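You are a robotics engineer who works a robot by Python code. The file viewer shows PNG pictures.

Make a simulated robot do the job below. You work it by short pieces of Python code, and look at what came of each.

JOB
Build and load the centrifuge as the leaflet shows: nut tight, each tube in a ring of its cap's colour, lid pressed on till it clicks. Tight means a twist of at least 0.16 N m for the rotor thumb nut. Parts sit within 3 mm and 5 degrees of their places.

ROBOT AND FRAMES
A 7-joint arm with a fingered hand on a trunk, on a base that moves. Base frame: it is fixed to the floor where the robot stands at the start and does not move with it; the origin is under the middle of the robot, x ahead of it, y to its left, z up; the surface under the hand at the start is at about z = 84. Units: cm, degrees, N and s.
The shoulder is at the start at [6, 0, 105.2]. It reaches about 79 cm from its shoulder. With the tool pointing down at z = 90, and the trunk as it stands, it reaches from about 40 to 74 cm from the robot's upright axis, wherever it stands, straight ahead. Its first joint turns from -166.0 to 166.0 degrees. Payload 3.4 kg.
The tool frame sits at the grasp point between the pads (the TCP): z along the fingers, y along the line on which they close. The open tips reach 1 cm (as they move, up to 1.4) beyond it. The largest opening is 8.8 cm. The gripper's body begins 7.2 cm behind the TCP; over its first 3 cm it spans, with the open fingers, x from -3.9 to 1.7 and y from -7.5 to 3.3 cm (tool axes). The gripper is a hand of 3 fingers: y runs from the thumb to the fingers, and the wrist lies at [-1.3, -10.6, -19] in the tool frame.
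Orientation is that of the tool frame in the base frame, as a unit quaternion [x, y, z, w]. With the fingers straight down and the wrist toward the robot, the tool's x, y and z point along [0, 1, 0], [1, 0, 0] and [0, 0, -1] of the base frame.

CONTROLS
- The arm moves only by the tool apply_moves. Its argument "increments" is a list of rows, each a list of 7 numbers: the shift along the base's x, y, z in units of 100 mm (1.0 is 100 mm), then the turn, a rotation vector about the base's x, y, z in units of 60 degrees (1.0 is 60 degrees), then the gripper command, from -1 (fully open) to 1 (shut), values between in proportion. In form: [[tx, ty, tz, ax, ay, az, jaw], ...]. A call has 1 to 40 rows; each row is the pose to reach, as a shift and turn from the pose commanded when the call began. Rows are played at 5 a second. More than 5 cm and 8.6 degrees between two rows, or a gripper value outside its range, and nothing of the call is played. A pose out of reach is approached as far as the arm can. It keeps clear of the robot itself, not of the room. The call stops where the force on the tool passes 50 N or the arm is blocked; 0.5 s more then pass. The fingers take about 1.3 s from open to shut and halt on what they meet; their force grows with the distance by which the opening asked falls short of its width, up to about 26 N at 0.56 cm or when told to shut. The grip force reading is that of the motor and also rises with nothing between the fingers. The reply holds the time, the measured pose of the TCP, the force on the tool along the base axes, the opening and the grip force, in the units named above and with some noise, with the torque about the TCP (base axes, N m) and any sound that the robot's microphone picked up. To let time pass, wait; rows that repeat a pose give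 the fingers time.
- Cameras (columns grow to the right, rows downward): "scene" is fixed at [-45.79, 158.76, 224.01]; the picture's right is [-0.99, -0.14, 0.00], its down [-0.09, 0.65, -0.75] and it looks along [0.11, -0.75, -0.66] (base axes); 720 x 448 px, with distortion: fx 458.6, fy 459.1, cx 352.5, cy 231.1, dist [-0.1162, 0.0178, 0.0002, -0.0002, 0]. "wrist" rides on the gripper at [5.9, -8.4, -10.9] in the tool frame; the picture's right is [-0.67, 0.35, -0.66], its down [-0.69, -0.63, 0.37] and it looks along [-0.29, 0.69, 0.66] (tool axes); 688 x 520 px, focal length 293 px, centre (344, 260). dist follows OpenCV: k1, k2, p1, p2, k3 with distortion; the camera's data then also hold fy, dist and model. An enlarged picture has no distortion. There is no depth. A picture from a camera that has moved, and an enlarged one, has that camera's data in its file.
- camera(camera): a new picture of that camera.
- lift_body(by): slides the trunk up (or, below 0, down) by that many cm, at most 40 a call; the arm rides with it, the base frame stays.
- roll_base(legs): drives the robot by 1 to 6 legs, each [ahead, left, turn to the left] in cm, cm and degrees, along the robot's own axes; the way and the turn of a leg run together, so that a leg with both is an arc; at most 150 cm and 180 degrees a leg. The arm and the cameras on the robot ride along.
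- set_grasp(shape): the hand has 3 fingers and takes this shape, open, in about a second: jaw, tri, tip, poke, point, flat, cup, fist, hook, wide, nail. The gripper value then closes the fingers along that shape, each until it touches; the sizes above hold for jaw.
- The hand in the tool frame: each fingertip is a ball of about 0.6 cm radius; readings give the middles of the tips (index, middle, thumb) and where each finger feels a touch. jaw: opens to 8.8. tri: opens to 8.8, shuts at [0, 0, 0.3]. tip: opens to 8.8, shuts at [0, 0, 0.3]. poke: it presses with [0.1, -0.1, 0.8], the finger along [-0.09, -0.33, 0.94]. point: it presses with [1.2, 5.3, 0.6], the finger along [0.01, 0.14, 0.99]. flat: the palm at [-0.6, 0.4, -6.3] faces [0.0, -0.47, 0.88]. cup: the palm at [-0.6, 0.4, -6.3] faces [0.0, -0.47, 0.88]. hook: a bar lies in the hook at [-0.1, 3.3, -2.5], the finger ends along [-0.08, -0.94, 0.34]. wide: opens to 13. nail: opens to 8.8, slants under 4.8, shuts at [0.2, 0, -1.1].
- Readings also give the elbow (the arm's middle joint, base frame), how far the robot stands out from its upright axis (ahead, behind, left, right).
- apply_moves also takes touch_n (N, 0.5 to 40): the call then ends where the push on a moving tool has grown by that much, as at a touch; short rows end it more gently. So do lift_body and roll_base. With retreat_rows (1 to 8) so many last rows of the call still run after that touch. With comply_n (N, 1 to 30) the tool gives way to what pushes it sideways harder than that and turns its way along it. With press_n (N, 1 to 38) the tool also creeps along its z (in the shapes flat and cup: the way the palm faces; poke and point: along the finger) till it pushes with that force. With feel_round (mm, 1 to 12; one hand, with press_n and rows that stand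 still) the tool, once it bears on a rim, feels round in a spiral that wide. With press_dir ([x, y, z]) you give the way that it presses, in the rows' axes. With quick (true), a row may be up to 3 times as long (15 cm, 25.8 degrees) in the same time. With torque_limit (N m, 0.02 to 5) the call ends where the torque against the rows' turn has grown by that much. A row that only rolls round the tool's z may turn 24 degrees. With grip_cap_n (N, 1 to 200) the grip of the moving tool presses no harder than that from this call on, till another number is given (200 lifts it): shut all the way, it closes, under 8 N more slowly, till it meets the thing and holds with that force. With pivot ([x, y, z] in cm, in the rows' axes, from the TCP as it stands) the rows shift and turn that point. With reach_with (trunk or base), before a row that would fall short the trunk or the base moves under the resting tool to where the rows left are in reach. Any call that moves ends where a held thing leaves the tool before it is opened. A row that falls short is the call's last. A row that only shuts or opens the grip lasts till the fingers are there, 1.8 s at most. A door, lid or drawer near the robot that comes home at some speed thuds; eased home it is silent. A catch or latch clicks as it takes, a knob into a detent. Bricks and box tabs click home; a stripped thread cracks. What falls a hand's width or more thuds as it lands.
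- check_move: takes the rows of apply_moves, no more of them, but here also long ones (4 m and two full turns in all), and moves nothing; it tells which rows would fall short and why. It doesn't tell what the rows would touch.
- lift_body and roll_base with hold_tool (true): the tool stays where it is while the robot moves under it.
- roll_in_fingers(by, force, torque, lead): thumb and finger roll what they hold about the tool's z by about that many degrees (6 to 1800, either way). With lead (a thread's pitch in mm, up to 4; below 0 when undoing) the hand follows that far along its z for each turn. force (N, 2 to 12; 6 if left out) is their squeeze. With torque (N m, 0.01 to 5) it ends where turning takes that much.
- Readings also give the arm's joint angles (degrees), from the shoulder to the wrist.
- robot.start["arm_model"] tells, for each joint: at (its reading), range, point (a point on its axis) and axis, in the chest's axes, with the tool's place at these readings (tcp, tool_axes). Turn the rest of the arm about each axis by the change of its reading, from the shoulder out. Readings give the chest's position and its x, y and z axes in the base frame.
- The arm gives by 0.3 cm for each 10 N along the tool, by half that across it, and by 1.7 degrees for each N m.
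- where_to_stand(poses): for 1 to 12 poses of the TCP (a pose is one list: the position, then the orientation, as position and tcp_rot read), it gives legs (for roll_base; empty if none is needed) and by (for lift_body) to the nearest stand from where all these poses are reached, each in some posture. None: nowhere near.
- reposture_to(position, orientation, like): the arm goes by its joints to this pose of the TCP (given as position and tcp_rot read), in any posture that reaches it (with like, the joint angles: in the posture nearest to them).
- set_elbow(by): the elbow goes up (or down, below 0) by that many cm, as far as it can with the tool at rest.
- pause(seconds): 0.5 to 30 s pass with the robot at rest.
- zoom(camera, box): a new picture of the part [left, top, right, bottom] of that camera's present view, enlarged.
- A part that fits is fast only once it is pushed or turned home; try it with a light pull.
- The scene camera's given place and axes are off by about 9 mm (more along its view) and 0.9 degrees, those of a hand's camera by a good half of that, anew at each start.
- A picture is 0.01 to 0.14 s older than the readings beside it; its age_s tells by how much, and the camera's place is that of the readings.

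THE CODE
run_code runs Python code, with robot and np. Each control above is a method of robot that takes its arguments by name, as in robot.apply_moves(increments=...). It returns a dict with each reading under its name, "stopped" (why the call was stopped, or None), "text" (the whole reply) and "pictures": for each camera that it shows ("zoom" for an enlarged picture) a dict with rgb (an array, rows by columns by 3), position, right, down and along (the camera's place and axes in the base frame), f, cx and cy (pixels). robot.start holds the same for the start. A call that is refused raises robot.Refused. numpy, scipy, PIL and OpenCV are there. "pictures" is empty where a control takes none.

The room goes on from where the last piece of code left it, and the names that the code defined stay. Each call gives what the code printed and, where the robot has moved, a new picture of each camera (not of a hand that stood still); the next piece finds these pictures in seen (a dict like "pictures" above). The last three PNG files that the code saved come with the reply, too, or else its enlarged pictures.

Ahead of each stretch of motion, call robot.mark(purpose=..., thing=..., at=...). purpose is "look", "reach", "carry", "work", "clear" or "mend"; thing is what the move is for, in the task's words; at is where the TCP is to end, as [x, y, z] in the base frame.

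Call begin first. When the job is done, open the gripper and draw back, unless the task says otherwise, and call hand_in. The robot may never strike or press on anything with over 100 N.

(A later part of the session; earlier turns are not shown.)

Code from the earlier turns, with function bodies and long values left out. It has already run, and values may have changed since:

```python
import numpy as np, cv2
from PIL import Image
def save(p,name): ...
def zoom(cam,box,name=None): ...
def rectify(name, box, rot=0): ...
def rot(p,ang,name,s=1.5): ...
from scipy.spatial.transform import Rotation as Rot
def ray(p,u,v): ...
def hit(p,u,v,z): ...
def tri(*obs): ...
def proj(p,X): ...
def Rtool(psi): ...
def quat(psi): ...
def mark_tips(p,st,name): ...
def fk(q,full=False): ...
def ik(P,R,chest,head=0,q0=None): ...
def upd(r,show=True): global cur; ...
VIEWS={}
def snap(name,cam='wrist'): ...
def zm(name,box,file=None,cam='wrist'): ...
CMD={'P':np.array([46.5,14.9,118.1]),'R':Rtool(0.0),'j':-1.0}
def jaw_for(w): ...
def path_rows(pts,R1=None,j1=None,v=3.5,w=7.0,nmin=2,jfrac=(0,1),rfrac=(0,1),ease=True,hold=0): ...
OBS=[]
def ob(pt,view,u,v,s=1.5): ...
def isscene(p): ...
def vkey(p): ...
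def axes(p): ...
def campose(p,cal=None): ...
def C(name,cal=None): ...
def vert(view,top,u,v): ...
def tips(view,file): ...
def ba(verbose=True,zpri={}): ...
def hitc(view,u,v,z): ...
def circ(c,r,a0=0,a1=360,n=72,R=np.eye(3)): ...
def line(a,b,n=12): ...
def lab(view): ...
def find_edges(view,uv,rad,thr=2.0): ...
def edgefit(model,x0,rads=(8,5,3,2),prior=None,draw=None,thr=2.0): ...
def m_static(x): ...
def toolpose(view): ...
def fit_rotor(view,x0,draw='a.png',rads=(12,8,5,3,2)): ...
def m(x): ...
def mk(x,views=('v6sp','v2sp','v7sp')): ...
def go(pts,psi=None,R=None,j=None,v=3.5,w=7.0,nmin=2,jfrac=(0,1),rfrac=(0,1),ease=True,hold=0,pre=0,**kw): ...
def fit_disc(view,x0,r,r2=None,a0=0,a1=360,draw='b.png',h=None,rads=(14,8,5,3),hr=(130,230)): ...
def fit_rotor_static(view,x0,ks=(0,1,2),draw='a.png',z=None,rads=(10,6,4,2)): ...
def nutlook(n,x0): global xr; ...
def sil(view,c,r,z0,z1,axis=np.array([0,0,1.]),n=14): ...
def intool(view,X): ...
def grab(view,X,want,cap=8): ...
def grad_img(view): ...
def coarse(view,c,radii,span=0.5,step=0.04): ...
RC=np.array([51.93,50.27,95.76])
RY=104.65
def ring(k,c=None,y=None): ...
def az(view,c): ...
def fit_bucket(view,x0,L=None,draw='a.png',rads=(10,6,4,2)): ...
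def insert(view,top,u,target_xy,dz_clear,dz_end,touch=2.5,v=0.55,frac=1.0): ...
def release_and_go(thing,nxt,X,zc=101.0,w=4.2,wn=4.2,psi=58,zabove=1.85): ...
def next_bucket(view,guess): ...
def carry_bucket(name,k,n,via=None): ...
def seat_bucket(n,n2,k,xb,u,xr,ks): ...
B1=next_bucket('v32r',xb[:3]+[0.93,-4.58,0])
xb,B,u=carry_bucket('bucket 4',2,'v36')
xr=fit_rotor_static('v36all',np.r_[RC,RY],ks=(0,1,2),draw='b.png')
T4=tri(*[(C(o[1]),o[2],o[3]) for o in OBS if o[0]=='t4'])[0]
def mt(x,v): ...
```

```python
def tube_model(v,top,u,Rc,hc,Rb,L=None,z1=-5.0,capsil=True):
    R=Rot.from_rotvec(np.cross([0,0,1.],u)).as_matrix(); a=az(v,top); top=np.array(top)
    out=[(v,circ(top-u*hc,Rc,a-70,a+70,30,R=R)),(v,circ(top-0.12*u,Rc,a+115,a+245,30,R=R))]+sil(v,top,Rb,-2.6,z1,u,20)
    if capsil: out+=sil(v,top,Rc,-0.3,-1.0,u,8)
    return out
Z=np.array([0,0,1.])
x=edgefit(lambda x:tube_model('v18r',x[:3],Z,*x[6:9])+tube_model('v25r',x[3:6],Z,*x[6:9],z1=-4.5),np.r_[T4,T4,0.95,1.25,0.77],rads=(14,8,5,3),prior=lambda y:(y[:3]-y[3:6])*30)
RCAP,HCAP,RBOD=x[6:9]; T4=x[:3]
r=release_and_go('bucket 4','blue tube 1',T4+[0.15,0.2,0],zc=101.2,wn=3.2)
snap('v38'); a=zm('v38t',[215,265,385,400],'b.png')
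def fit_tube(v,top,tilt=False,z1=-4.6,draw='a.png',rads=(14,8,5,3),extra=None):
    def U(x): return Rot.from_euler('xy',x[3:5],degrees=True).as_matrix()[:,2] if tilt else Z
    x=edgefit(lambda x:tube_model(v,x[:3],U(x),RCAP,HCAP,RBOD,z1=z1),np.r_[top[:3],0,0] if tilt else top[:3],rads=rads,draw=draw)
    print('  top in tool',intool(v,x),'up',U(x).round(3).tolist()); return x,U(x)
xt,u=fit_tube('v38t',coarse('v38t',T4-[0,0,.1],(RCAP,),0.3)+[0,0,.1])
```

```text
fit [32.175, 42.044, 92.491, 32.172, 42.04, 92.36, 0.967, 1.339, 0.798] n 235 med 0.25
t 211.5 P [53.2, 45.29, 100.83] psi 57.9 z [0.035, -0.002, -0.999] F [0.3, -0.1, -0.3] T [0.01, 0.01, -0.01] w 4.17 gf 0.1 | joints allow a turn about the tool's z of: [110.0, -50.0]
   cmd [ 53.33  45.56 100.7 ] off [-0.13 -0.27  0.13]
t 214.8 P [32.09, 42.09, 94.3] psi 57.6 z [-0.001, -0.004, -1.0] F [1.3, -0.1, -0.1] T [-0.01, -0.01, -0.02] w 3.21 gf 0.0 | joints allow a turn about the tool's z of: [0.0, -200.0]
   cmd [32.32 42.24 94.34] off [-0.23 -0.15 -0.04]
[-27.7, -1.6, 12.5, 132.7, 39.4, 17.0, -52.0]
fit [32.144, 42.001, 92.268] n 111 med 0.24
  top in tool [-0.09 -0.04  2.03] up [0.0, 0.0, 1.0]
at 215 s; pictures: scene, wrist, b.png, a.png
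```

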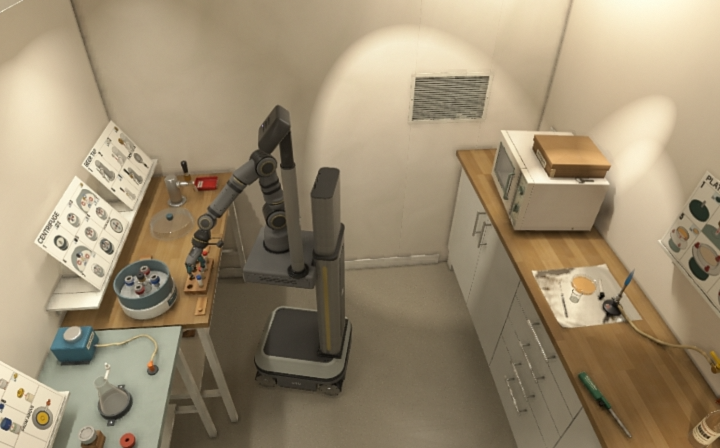

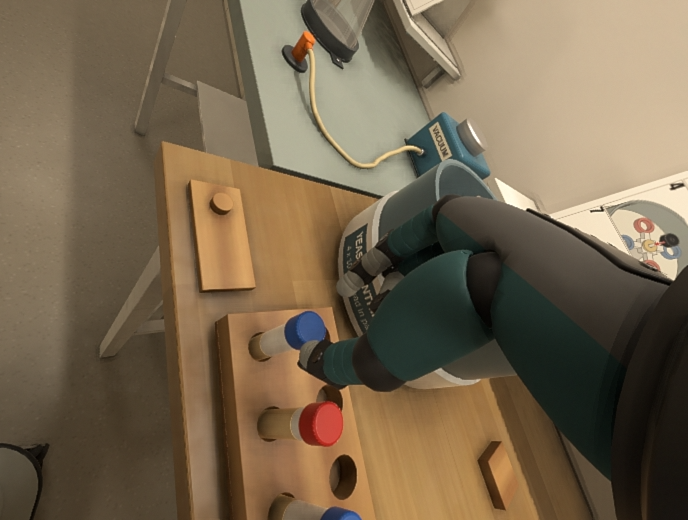

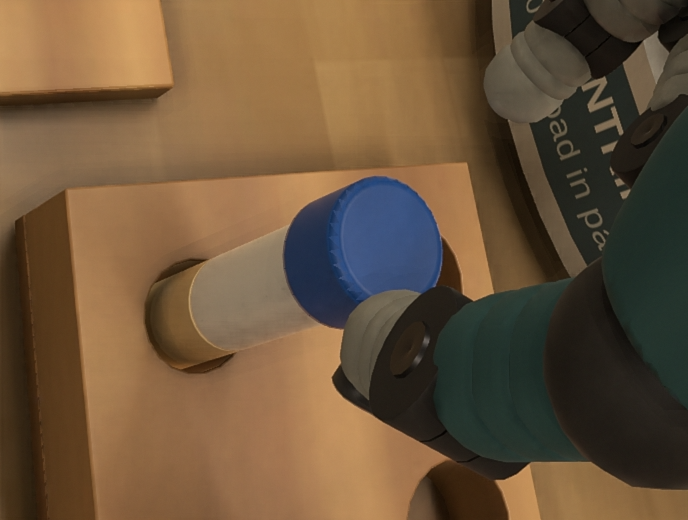

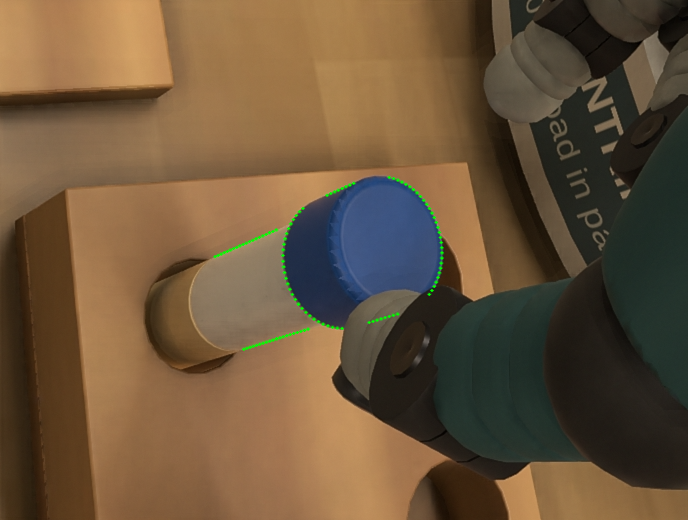

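```python
x=fit_tube('v38',coarse('v38',[33.14,37.39,92.17],(RCAP,),0.3)+[0,0,.1],draw=None,rads=(3,2))[0]; T3=x[:3]-VIEWS['v38']['P']+CMD['P']; print(T3)
def carry_tube(name,k,n,via=None,zend=105.0,ztop=105.6):
    tb=np.array([0.0,-0.17,-0.35]); tg=ring(k)-CMD['R']@tb+[0.08,0.05,0]
    robot.mark(purpose='carry',thing=name,at=[float(tg[0]),float(tg[1]),99.3])
    p=CMD['P'].copy(); d=((np.array(via[0]) if via else tg)-p)[:2]; d/=np.linalg.norm(d)
    pts=[[p[0],p[1],95],[p[0]+.1,p[1]+.1,99.5],[p[0]+5*d[0],p[1]+5*d[1],ztop-0.4]]+(via or [[tg[0]-3*d[0],tg[1]-3*d[1],ztop]])+[[tg[0],tg[1],zend]]
    print(robot.check_move(increments=path_rows(pts,v=3.0)[0])['text'][:300])
    r=go(pts,v=3.0); print(r['fingertips'],r['joint angles'])
    snap(n); zm(n+'t',[205,270,375,395],'b.png'); 
    uv=proj(C(n),np.vstack([circ(ring(i)+[0,0,1.2],1.9) for i in range(4)])); lo=np.maximum(uv.min(0),0);hi=np.minimum(uv.max(0),[688,520]); zm(n+'all',[*lo,*hi],'c.png')
r=grab('v38t',xt,[0.02,-0.17,-0.35],cap=7)
carry_tube('blue tube 1',3,'v39',via=[[47,44.5,105.6],[54.5,46.3,105.5]])
```

```text
fit [33.202, 37.368, 92.138] n 116 med 0.15
  top in tool [-3.47 -3.38  2.18] up [0.0, 0.0, 1.0]
[33.44 37.52 92.18]
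t 216.2 P [32.42, 42.16, 92.02] psi 57.5 z [-0.003, -0.003, -1.0] F [-0.5, -0.8, 0.0] T [0.01, 0.0, 0.0] w 3.21 gf 0.0 | joints allow a turn about the tool's z of: [0.0, -200.0]
   cmd [32.49 42.3  91.96] off [-0.07 -0.14  0.06]
t 217.9 P [32.4, 42.17, 92.04] psi 57.5 z [-0.002, -0.006, -1.0] F [-0.1, 1.2, 0.1] T [0.03, 0.02, -0.02] w 1.46 gf 6.8 | mean force: [0.03, 0.13, -0.13] / touch: [[0.06, 0.92, 0.32], -, [0.0, -0.94, 0.2]] / joints allow a turn about the tool's z of: [0.0, -200.0]
   cmd [32.49 42.3  91.96] off [-0.09 -0.13  0.08]
[[0.0, 1.24, 0.33], [-0.68, -0.26, -4.63], [-0.04, -1.4, 0.22]]
every row is in reach
fingertips at the last pose, as now bent (base frame): [[57.5, 52.6, 104.7], [57.3, 51.0, 109.6], [56.1, 50.4, 104.8]]
t 222.1 P [56.82, 51.72, 105.06] psi 57.5 z [-0.004, -0.005, -1.0] F [0.0, 0.0, -1.0] T [-0.04, 0.0, 0.02] w 1.38 gf 7.1 | touch: [[0.02, 0.9, 0.29], -, [-0.04, -0.97, 0.17]] / joints allow a turn about the tool's z of: [50.0, 0.0]
   cmd [ 56.95  51.73 105.  ] off [-0.13 -0.01  0.06]
[[0.0, 1.24, 0.33], [-0.68, -0.22, -4.95], [-0.03, -1.46, 0.19]] [-29.7, 57.4, 5.8, 24.4, 11.6, 65.3, -27.9]
at 222 s; pictures: scene, wrist, b.png, c.png
```

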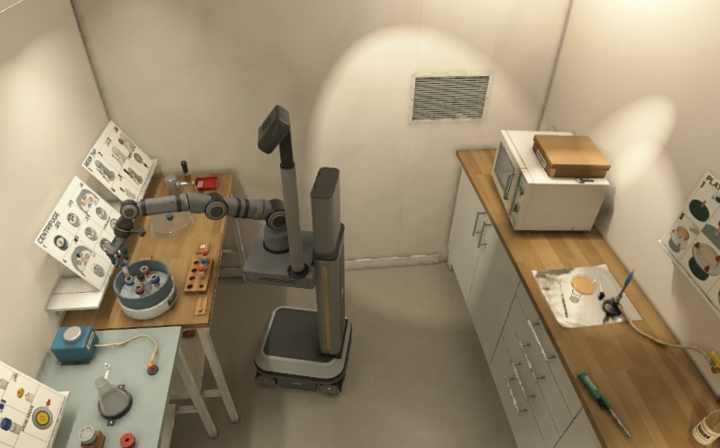

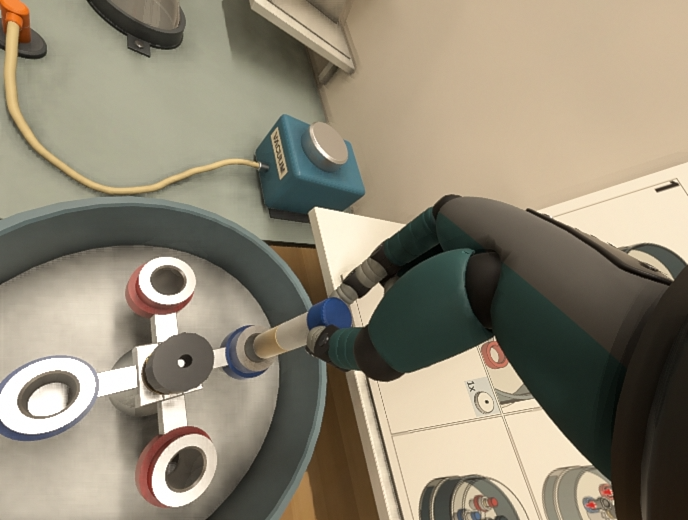

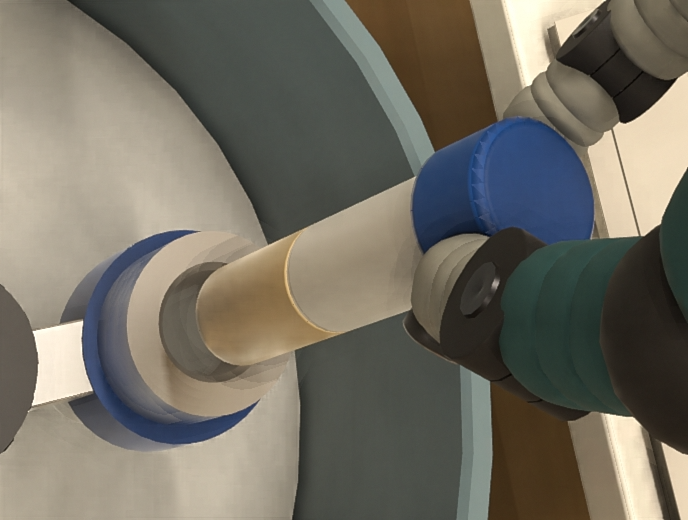

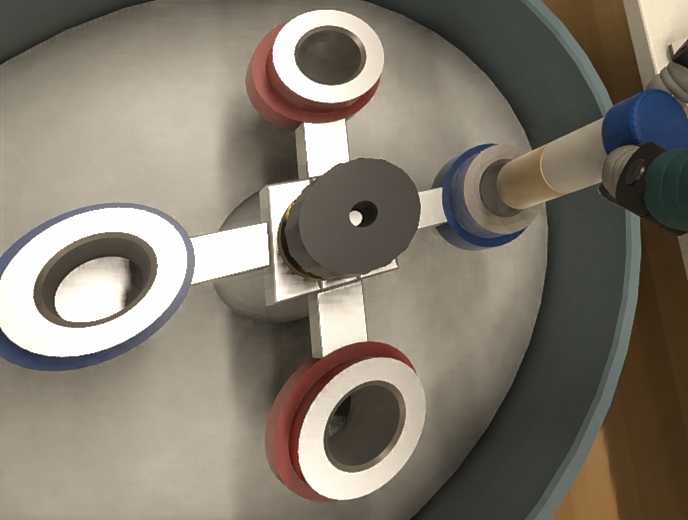

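```python
def fit_held_tube(v,top,L=None,draw='a.png',rads=(14,10,6,4,2)):
    a=az(v,top)
    def m(x):
        R=Rot.from_euler('xy',x[3:5],degrees=True).as_matrix(); u=R[:,2]; l=L or x[5]; t=x[:3]
        return [(v,circ(t-u*HCAP,RCAP,a-80,a+10,25,R=R)),(v,circ(t-0.12*u,RCAP,a+150,a+250,30,R=R)),(v,circ(t-l*u,RBOD,a-75,a+75,30,R=R))]+sil(v,t,RBOD,-2.9,-6.8,u,30)+sil(v,t,RCAP,-0.3,-1.0,u,8)[1:]
    x=edgefit(m,np.r_[top[:3],0,0] if L else np.r_[top[:3],0,0,7.2],rads=rads,draw=draw)
    u=Rot.from_euler('xy',x[3:5],degrees=True).as_matrix()[:,2]; B=x[:3]-u*(L or x[5])
    print('  top in tool',intool(v,x),'up',u.round(3).tolist(),'bottom',B); return x,B,u
def fit_mouths(v,ks,draw='b.png'):
    def m(x): return [(v,circ(ring(k,x,x[3])+[0,0,1.19],r)) for k in ks for r in (1.486,0.965)]
    return edgefit(m,np.r_[RC,RY],rads=(10,6,4,2),draw=draw)
def fit_mouth(v,c,draw=None):
    a=az(v,c)
    return edgefit(lambda x:[(v,circ([x[0],x[1],c[2]],r,a-125,a+125,60)) for r in (1.486,0.965)],c[:2],rads=(6,4,2),draw=draw)
P_,R_=toolpose('v39t'); tb=np.array([0.0,-0.12,-0.35])
xt,B,u=fit_held_tube('v39t',coarse('v39t',P_+R_@tb-[0,0,.12],(RCAP,),0.3)+[0,0,.12])
xr=fit_mouths('v39all',(0,1,2,3)); M=ring(3,xr,xr[3])+[0,0,1.19]; print(M,fit_mouth('v39t',M,'c.png'),M-B)
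print('bore',edgefit(lambda x:[('v39all',circ(ring(1,xr,xr[3])+[0,0,1.19-0.12],x[0]))],[0.85],rads=(4,3,2)))
```

```text
fit [56.748, 51.694, 105.433, -1.865, 2.085, 7.104] n 152 med 0.22
  top in tool [ 0.05 -0.06 -0.37] up [0.036, 0.033, 0.999] bottom [56.49 51.46 98.34]
fit [51.903, 50.261, 95.985, 104.516] n 424 med 0.22
fit [56.597, 51.546] n 116 med 0.13
[56.75 51.52 97.17] [56.6  51.55] [ 0.26  0.05 -1.16]
fit [0.902] n 66 med 0.98
bore [0.9]
at 222 s; pictures: a.png, b.png, c.png
```

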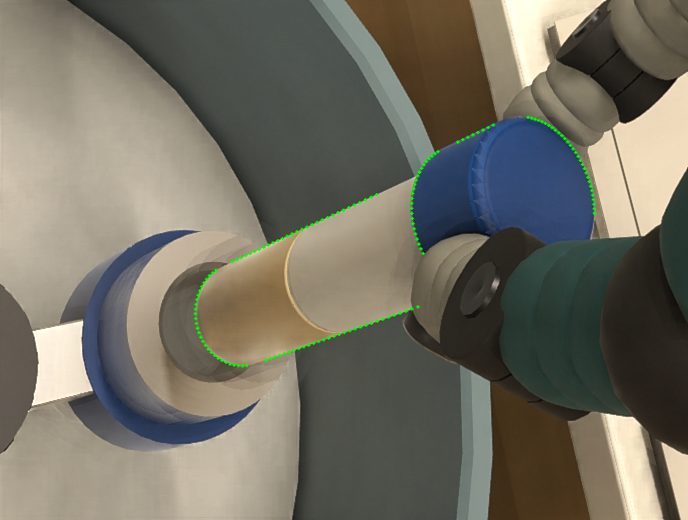

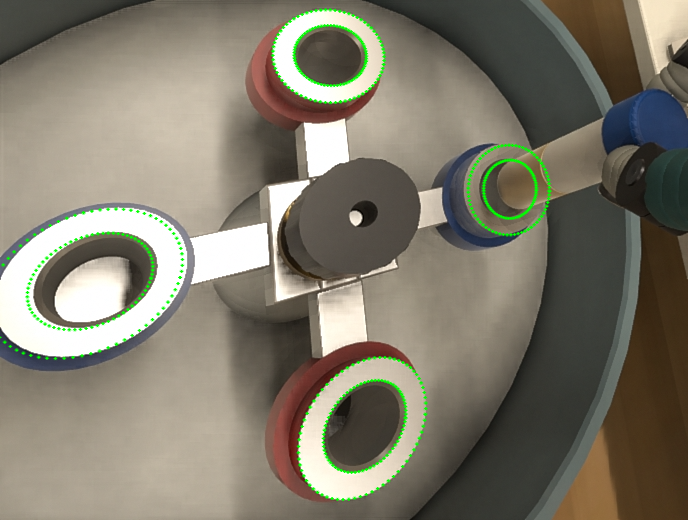

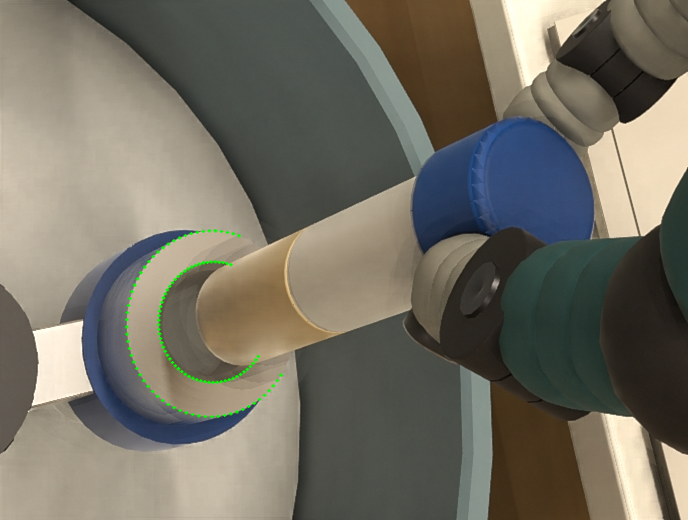

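```python
def mouth_free(v,c,arc=None):
    c=coarse(v,c,(1.486,0.965),0.3,0.03); a=az(v,c)
    return edgefit(lambda x:[(v,circ(x,r,*( (a-125,a+125) if arc else (0,360)),60)) for r in (1.486,0.965)],c,rads=(6,4,3,2))
Ms=[mouth_free('v39all',ring(k)+[0,0,1.19]) for k in (0,1,2)]+[mouth_free('v39t',ring(3)+[0,0,1.19],True)]
print(np.array(Ms)); zM=np.mean([m[2] for m in Ms[:3]])
M=np.r_[fit_mouth('v39t',np.r_[Ms[3][:2],zM]),zM]; print(M,M-B, 'by symmetry',Ms[0]+Ms[2]-Ms[1])
for L in (7.0,7.2,7.3): fit_held_tube('v39t',xt[:3],L=L,draw=None)
```

```text
fit [50.646, 55.113, 97.176] n 120 med 0.24
fit [47.133, 49.032, 97.2] n 113 med 0.25
fit [53.156, 45.409, 97.184] n 120 med 0.01
fit [56.596, 51.545, 97.176] n 118 med 0.01
[[50.65 55.11 97.18]
 [47.13 49.03 97.2 ]
 [53.16 45.41 97.18]
 [56.6  51.55 97.18]]
fit [56.592, 51.544] n 118 med 0.01
[56.59 51.54 97.19] [ 0.1   0.08 -1.15] by symmetry [56.67 51.49 97.16]
fit [56.756, 51.698, 105.431, -2.101, 2.59] n 152 med 0.24
  top in tool [ 0.04 -0.05 -0.37] up [0.045, 0.037, 0.998] bottom [56.44 51.44 98.44]
fit [56.737, 51.69, 105.437, -1.67, 1.601] n 152 med 0.24
  top in tool [ 0.05 -0.07 -0.38] up [0.028, 0.029, 0.999] bottom [56.54 51.48 98.24]
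fit [56.728, 51.686, 105.439, -1.451, 1.139] n 152 med 0.26
  top in tool [ 0.06 -0.08 -0.38] up [0.02, 0.025, 0.999] bottom [56.58 51.5  98.14]
at 222 s; pictures: none, as the robot has not moved
```

```python
xt,B,u=fit_held_tube('v39t',xt[:3],L=7.2,draw=None)
def seat_tube(n,n2,xt,B,u,M):
    gap=B[2]-M[2]
    r=insert(n+'t',xt,u,M,-max(0.4,gap-0.5),-(gap+5.3),touch=2.5); print(r['fingertips'])
    snap(n2); zm(n2+'t',[235,265,385,385]); 
    P_,R_=toolpose(n2+'t'); top=P_+R_@intool(n+'t',xt); print('top - mouth',top-M); return r
r=seat_tube('v39','v40',xt,B,u,M); save(VIEWS['v40t'],'a.png')
```

```text
fit [56.737, 51.69, 105.437, -1.67, 1.601] n 152 med 0.24
  top in tool [ 0.05 -0.07 -0.38] up [0.028, 0.029, 0.999] bottom [56.54 51.48 98.24]
  shift [-0.13 -0.14] tilt [ 1.67 -1.6   0.  ]
t 225.4 P [56.72, 51.52, 99.28] psi 57.5 z [0.025, 0.034, -0.999] F [0.9, 0.9, 0.7] T [-0.03, 0.01, 0.01] w 1.38 gf 6.7 | touch: [[0.04, 0.92, 0.27], -, [-0.02, -1.04, 0.34]] / joints allow a turn about the tool's z of: [70.0, -20.0] / stopped in row 13: the force on the tool changed by as much as was asked; the commanded pose now lies on the row's line, as far along as the tool got
   cmd [56.81 51.6  99.22] off [-0.09 -0.08  0.06]
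[[0.0, 1.24, 0.33], [-0.68, -0.22, -4.95], [-0.03, -1.46, 0.19]]
top - mouth [ 0.03 -0.07  2.47]
at 225 s; pictures: scene, wrist, a.png
```

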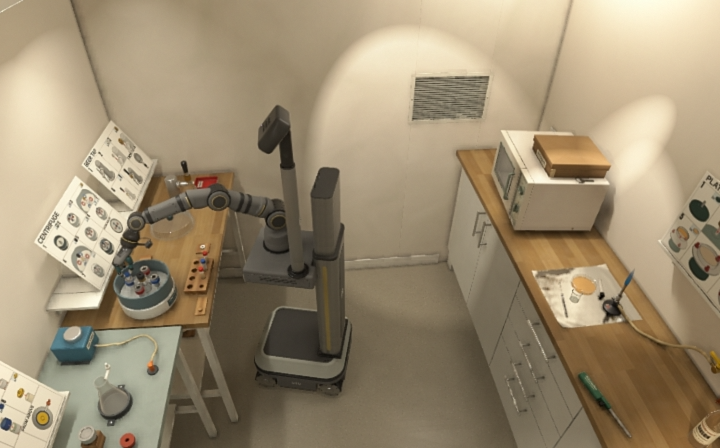

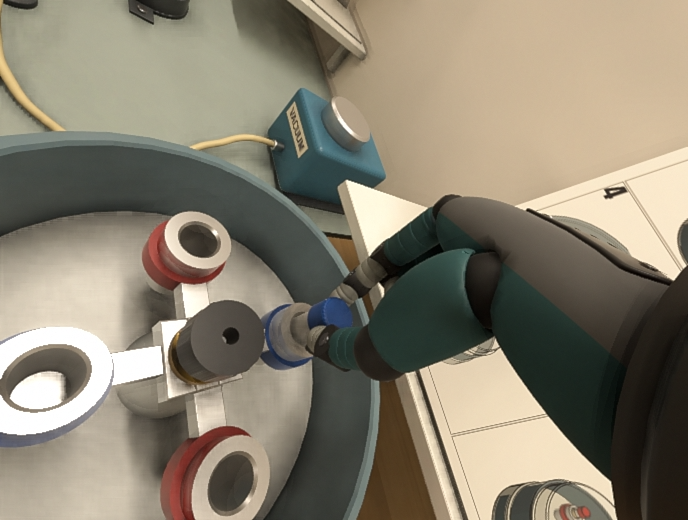

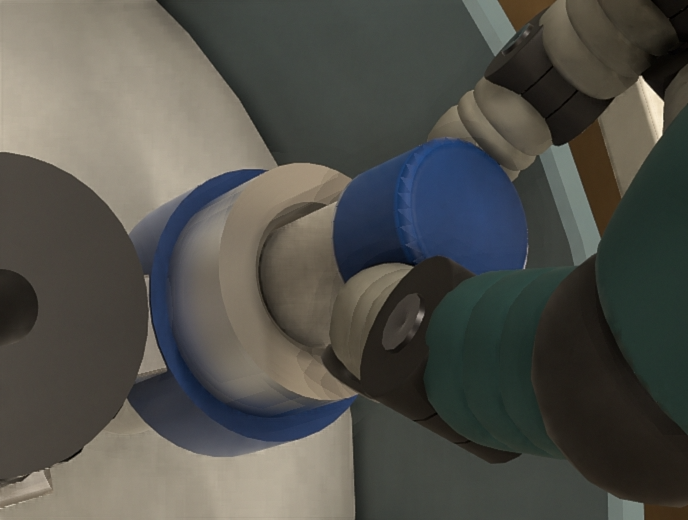

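```python
T2=T3+[0.95,-4.58,0.1]
r=release_and_go('blue tube 1','blue tube 2',T2+[0.09,0.15,0],zc=102.6,w=3.2,wn=3.2)
snap('v41'); a=zm('v41t',[215,265,385,400])
xt,u=fit_tube('v41t',coarse('v41t',T2-[0.2,0.15,.1],(RCAP,),0.3)+[0,0,.1])
```

```text
t 227.5 P [56.68, 51.49, 102.21] psi 57.5 z [0.025, 0.034, -0.999] F [0.4, -0.5, 0.2] T [0.02, -0.01, 0.03] w 3.15 gf 0.1 | joints allow a turn about the tool's z of: [70.0, -10.0]
   cmd [ 56.81  51.6  102.1 ] off [-0.13 -0.11  0.11]
t 231.4 P [34.28, 33.03, 94.21] psi 57.5 z [0.001, -0.002, -1.0] F [-0.2, -0.2, 0.3] T [0.0, -0.01, 0.03] w 3.15 gf 0.1 | joints allow a turn about the tool's z of: [20.0, -190.0]
   cmd [34.48 33.09 94.13] off [-0.2  -0.06  0.08]
[-14.2, -7.6, 6.7, 139.2, 53.7, 27.3, -80.6]
fit [34.085, 32.916, 92.195] n 111 med 0.33
  top in tool [ 0.11 -0.2   2.01] up [0.0, 0.0, 1.0]
at 231 s; pictures: scene, wrist, a.png
```

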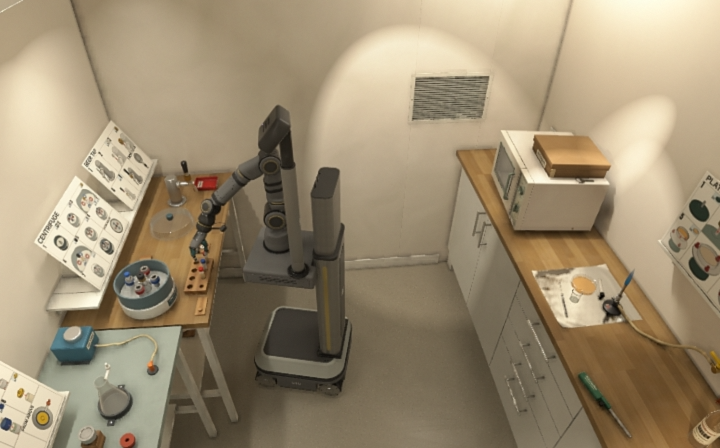

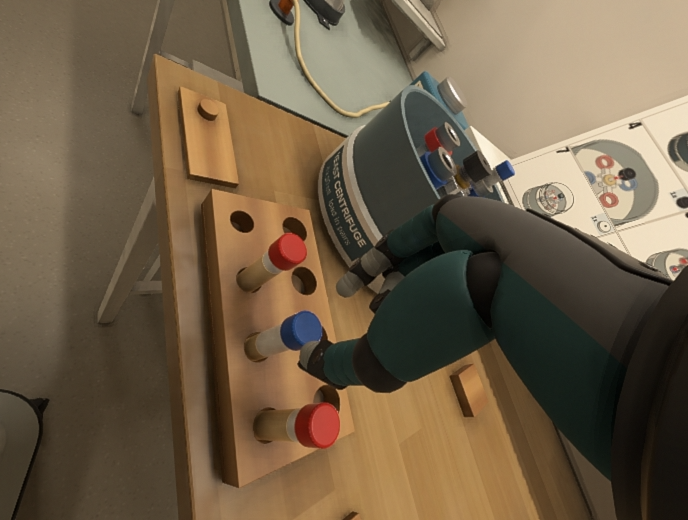

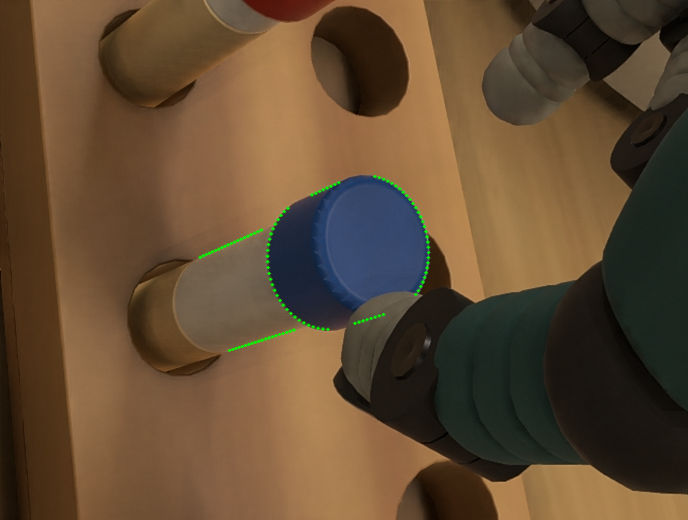

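```python
x=fit_tube('v41',coarse('v41',xt[:3]+[0.95,-4.58,-.1],(RCAP,),0.3)+[0,0,.1],draw=None,rads=(3,2))[0]; T1=x[:3]-VIEWS['v41']['P']+CMD['P']; print(T1)
r=grab('v41t',xt,[0.03,-0.1,-0.35],cap=7)
carry_tube('blue tube 2',1,'v42')
def look_tube(n,k):
    P_,R_=toolpose(n+'t'); tb=np.array([0.03,-0.08,-0.37])
    xt,B,u=fit_held_tube(n+'t',coarse(n+'t',P_+R_@tb-[0,0,.12],(RCAP,),0.3)+[0,0,.12],L=7.2)
    M=mouth_free(n+'t',ring(k)+[0,0,1.25],True)
    im=np.array(Image.open('a.png'))
    for r_ in (1.486,0.965):
        for q in proj(C(n+'t'),circ(M,r_)): cv2.circle(im,(int(q[0]),int(q[1])),1,(255,0,255),-1)
    Image.fromarray(im).save('a.png'); print('mouth',M,'mouth - foot',M-B); return xt,B,u,M
xt,B,u,M=look_tube('v42',1)
```

```text
fit [35.098, 28.263, 92.125] n 116 med 0.09
  top in tool [-3.25 -3.57  2.1 ] up [0.0, 0.0, 1.0]
[35.29 28.32 92.04]
t 232.9 P [34.28, 32.87, 91.83] psi 57.5 z [0.001, -0.002, -1.0] F [-0.3, 0.2, -0.1] T [-0.03, 0.0, 0.0] w 3.15 gf 0.3 | joints allow a turn about the tool's z of: [20.0, -200.0]
   cmd [34.36 33.05 91.76] off [-0.08 -0.18  0.07]
t 234.9 P [34.29, 32.88, 91.84] psi 57.5 z [0.002, -0.001, -1.0] F [-0.5, 0.7, -0.5] T [-0.02, 0.0, 0.02] w 1.25 gf 6.8 | mean force: [-0.01, 0.04, 0.13] / touch: [[0.09, 0.79, 0.37], -, [0.03, -1.08, 0.27]] / joints allow a turn about the tool's z of: [20.0, -200.0]
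   cmd [34.36 33.05 91.76] off [-0.07 -0.17  0.08]
[[0.14, 1.21, 0.39], [-0.67, -0.26, -4.64], [-0.06, -1.46, 0.17]]
every row is in reach
fingertips at the last pose, as now bent (base frame): [[47.7, 50.2, 104.7], [47.6, 48.5, 109.8], [46.4, 47.8, 104.9]]
t 238.4 P [47.11, 49.12, 105.16] psi 57.5 z [0.001, -0.002, -1.0] F [0.4, -0.1, 0.7] T [0.03, 0.01, 0.0] w 1.24 gf 7.0 | touch: [[0.11, 0.78, 0.4], -, [0.05, -1.12, 0.17]] / joints allow a turn about the tool's z of: [100.0, -60.0]
   cmd [ 47.25  49.2  105.  ] off [-0.14 -0.08  0.16]
[[0.14, 1.21, 0.39], [-0.7, -0.24, -4.87], [-0.06, -1.46, 0.17]] [-21.8, 24.0, 17.4, 79.6, 8.6, 43.0, -26.3]
fit [46.948, 49.084, 105.639, -1.988, 1.499] n 152 med 0.22
  top in tool [ 0.12 -0.12 -0.48] up [0.026, 0.035, 0.999] bottom [46.76 48.83 98.45]
fit [47.053, 48.973, 97.194] n 119 med 0.02
mouth [47.05 48.97 97.19] mouth - foot [ 0.29  0.14 -1.25]
at 238 s; pictures: scene, wrist, b.png, c.png, a.png
```

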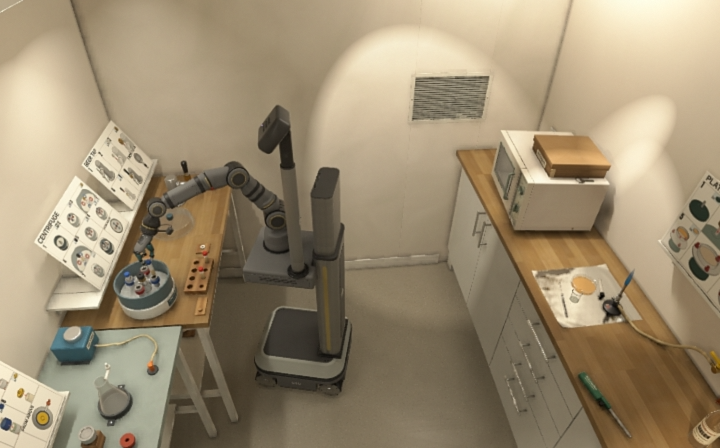

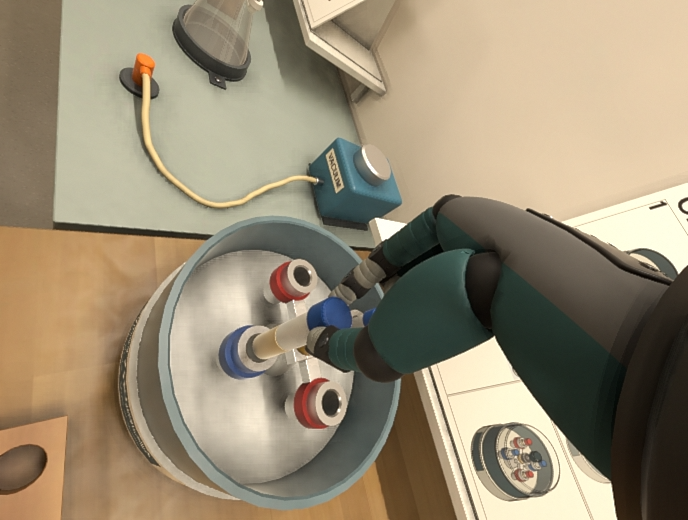

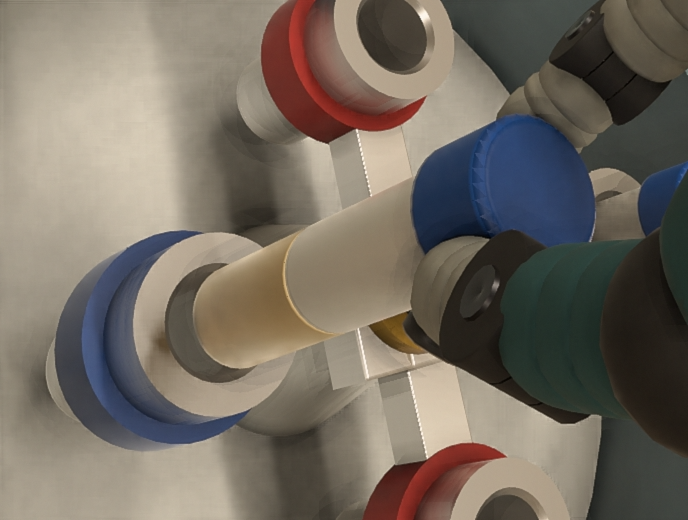

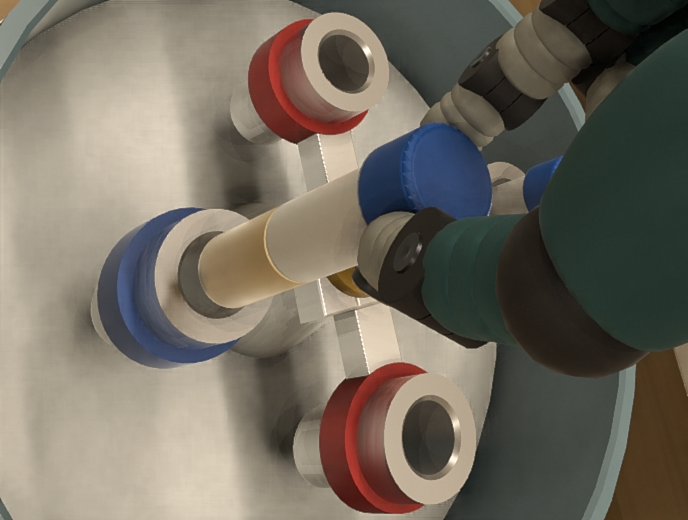

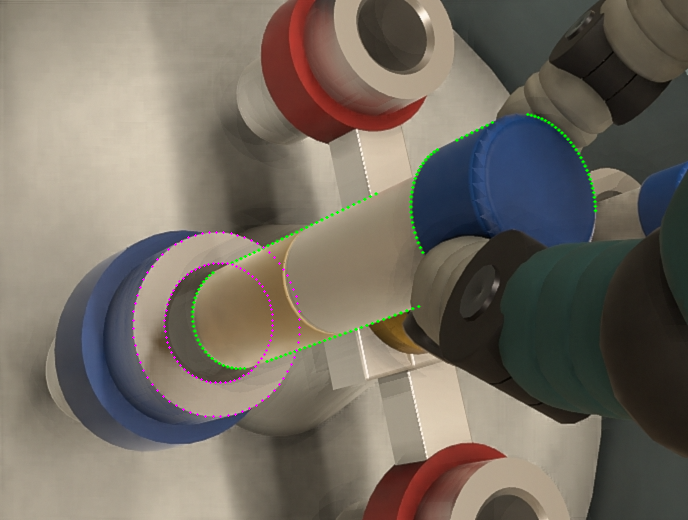

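```python
def ring_arcs(v,ks,draw=None):
    def m(x): return [(v,circ(ring(k,x,x[3]),1.803,az(v,ring(k))-95,az(v,ring(k))+95,50)) for k in ks]
    return edgefit(m,np.r_[RC+[0,0,0.1],RY],rads=(8,5,3,2),draw=draw)
xr=ring_arcs('v42all',(0,1,2),'a.png'); print(ring(1,xr,xr[3]),M)
print([mouth_free('v42all',ring(k)+[0,0,1.3]) for k in (0,2)])
xr39=ring_arcs('v39all',(0,1,2,3))
```

```text
fit [51.958, 50.284, 95.766, 104.597] n 149 med 0.02
[47.11 49.02 95.77] [47.05 48.97 97.19]
fit [50.57, 55.051, 97.208] n 118 med 0.02
fit [53.08, 45.344, 97.192] n 117 med 0.03
[array([50.57, 55.05, 97.21]), array([53.08, 45.34, 97.19])]
fit [51.918, 50.317, 95.756, 104.66] n 189 med 0.24
at 238 s; pictures: a.png
```

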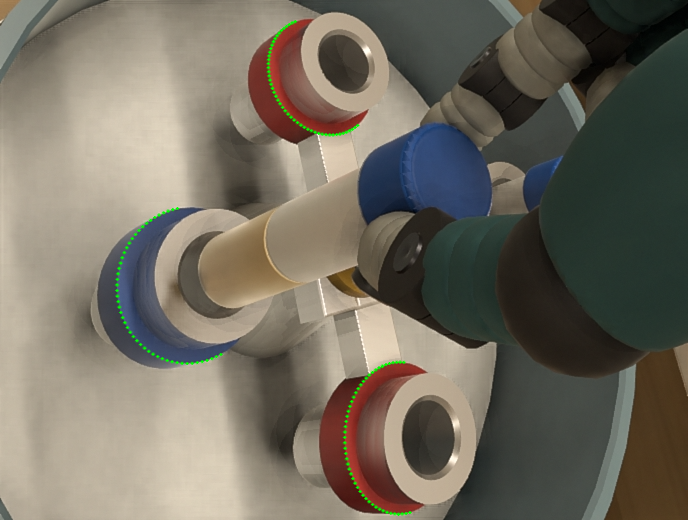

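```python
r=seat_tube('v42','v43',xt,B,u,M); save(VIEWS['v43t'],'a.png')
```

```text
shift [ 0.12 -0.09] tilt [ 1.99 -1.5   0.  ]
t 241.6 P [47.13, 49.01, 99.16] psi 57.4 z [0.024, 0.033, -0.999] F [0.3, 0.8, -0.2] T [-0.03, -0.01, -0.01] w 1.03 gf 6.8 | touch: [[0.16, 0.9, 0.25], -, [0.15, -1.04, 0.32]] / joints allow a turn about the tool's z of: [120.0, -70.0] / stopped in row 13: the force on the tool changed by as much as was asked; the commanded pose now lies on the row's line, as far along as the tool got
   cmd [47.37 49.1  99.  ] off [-0.24 -0.09  0.16]
[[0.09, 1.01, 0.43], [-0.7, -0.24, -4.87], [0.1, -1.39, 0.29]]
top - mouth [-0.1  -0.01  2.44]
at 242 s; pictures: scene, wrist, a.png
```

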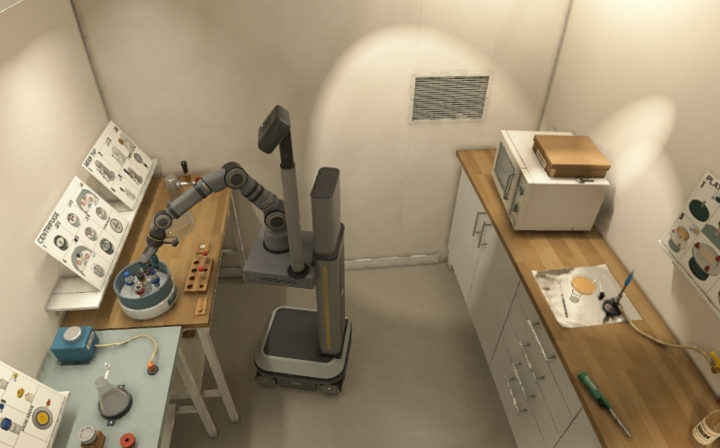

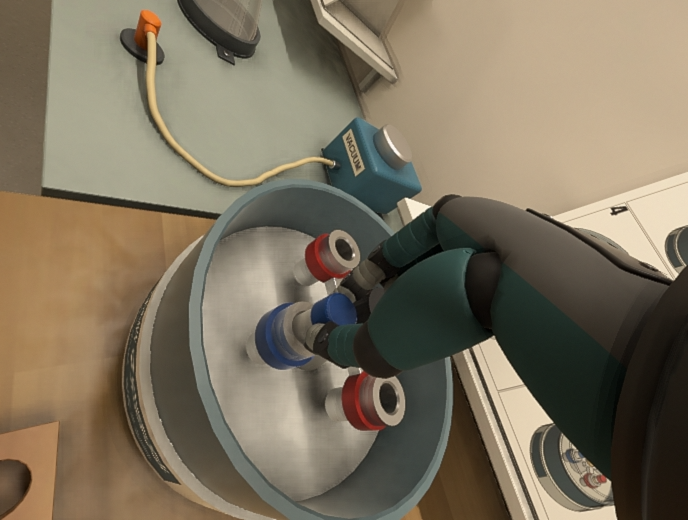

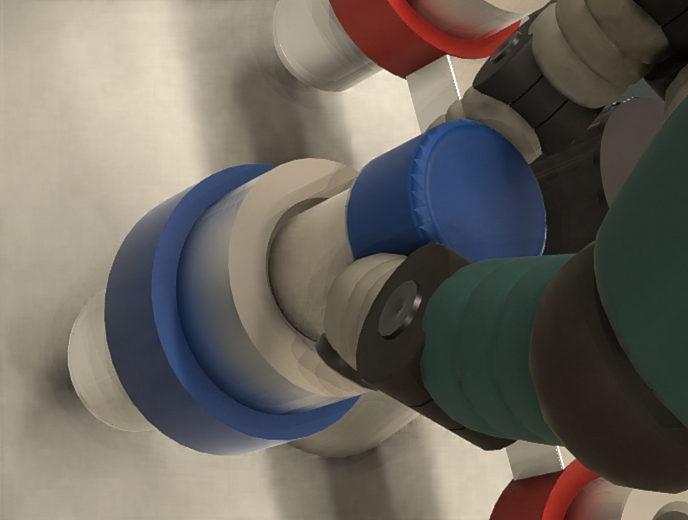

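```python
r=release_and_go('blue tube 2','red tube 1',T3+[0.03,0.08,0],zc=102.6,w=3.2,wn=3.2)
snap('v44'); a=zm('v44t',[215,265,385,400])
xt,u=fit_tube('v44t',coarse('v44t',T3-[0.25,0.15,.1],(RCAP,),0.3)+[0,0,.1])
s=zm('s44',[120,252,168,296],'c.png',cam='scene')
```

```text
t 244.0 P [47.18, 48.94, 102.31] psi 57.4 z [0.022, 0.033, -0.999] F [0.7, -0.6, -0.4] T [0.0, 0.02, -0.01] w 2.92 gf 0.1 | joints allow a turn about the tool's z of: [120.0, -70.0]
   cmd [ 47.37  49.1  102.1 ] off [-0.19 -0.16  0.21]
t 246.9 P [33.29, 37.52, 94.29] psi 57.5 z [-0.006, 0.002, -1.0] F [0.2, -1.0, -0.3] T [-0.02, -0.04, -0.03] w 2.92 gf 0.0 | joints allow a turn about the tool's z of: [10.0, -200.0]
   cmd [33.47 37.6  94.03] off [-0.18 -0.08  0.26]
[-13.8, -5.4, 16.5, 136.5, 50.8, 22.8, -69.8]
fit [33.1, 37.506, 92.198] n 111 med 0.26
  top in tool [ 0.14 -0.11  2.09] up [0.0, 0.0, 1.0]
at 247 s; pictures: scene, wrist, a.png, c.png
```

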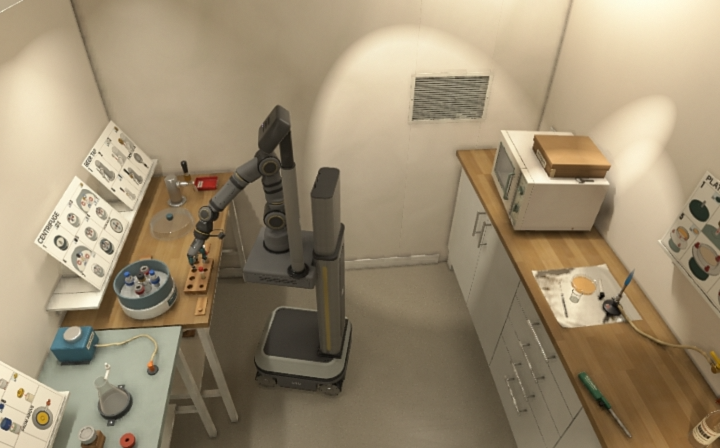

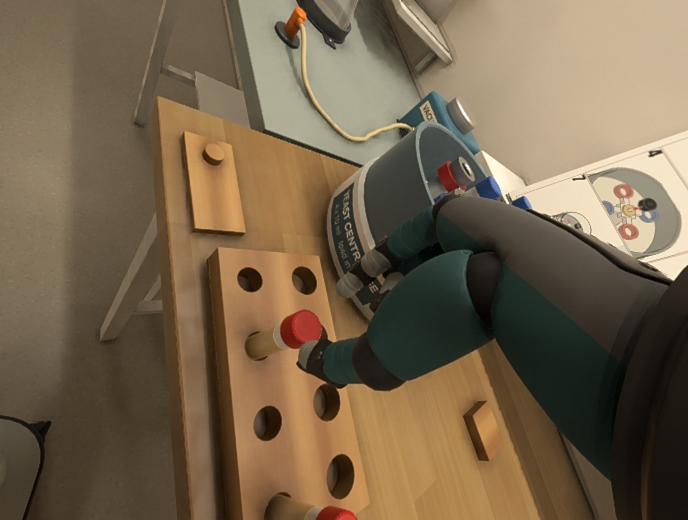

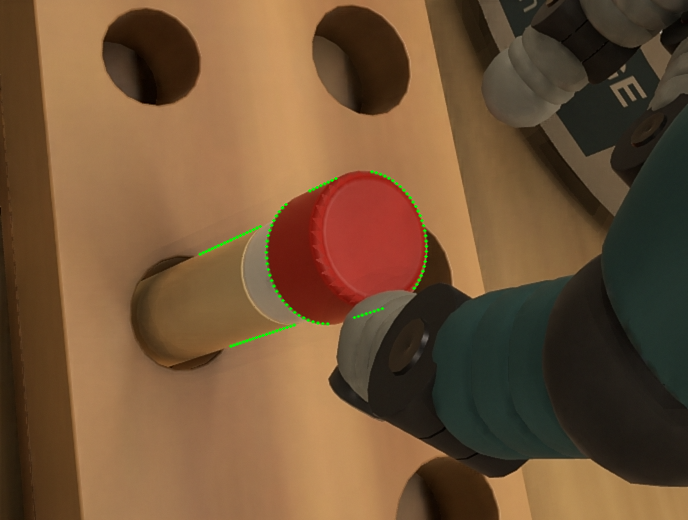

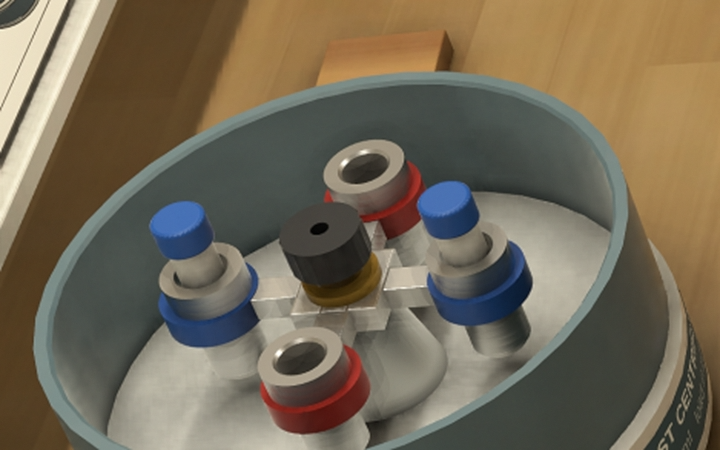

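```python
r=grab('v44t',xt,[0.05,-0.1,-0.37],cap=7)
carry_tube('red tube 1',0,'v45',via=[[42,49.3,105.7],[46.5,53.5,105.6]])
xt,B,u,M=look_tube('v45',0)
```

```text
t 248.3 P [33.25, 37.46, 92.0] psi 57.5 z [-0.006, 0.002, -1.0] F [-0.2, -0.3, 0.6] T [-0.03, 0.0, -0.01] w 2.92 gf 0.1 | joints allow a turn about the tool's z of: [10.0, -200.0]
   cmd [33.38 37.64 91.57] off [-0.13 -0.18  0.43]
t 250.2 P [33.26, 37.45, 92.0] psi 57.5 z [-0.006, 0.002, -1.0] F [0.6, 0.1, -0.1] T [0.0, -0.02, 0.01] w 1.06 gf 7.2 | mean force: [-0.09, -0.16, 0.01] / touch: [[0.03, 0.81, 0.48], -, [-0.1, -1.05, 0.3]] / joints allow a turn about the tool's z of: [10.0, -200.0]
   cmd [33.38 37.64 91.57] off [-0.12 -0.19  0.43]
[[-0.03, 1.15, 0.38], [-0.71, -0.3, -4.82], [0.0, -1.52, 0.36]]
every row is in reach
fingertips at the last pose, as now bent (base frame): [[51.3, 56.1, 104.9], [51.2, 54.6, 110.1], [49.9, 54.0, 105.0]]
t 254.3 P [50.73, 55.25, 105.25] psi 57.5 z [-0.006, -0.0, -1.0] F [0.6, 0.5, -0.1] T [0.0, -0.02, 0.01] w 1.08 gf 7.1 | touch: [[-0.02, 0.81, 0.27], -, [0.04, -1.05, 0.27]] / joints allow a turn about the tool's z of: [70.0, -20.0]
   cmd [ 50.83  55.31 105.  ] off [-0.1  -0.06  0.25]
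[[-0.03, 1.15, 0.38], [-0.69, -0.14, -4.94], [0.0, -1.52, 0.36]] [-27.2, 43.0, 22.1, 51.1, -4.5, 52.7, -16.8]
fit [50.641, 55.176, 105.603, -0.613, 0.792] n 150 med 0.29
  top in tool [ 0.04 -0.11 -0.35] up [0.014, 0.011, 1.0] bottom [50.54 55.1  98.4 ]
fit [50.703, 55.1, 97.149] n 112 med 0.03
mouth [50.7  55.1  97.15] mouth - foot [ 0.16  0.   -1.25]
at 254 s; pictures: scene, wrist, b.png, c.png, a.png
```

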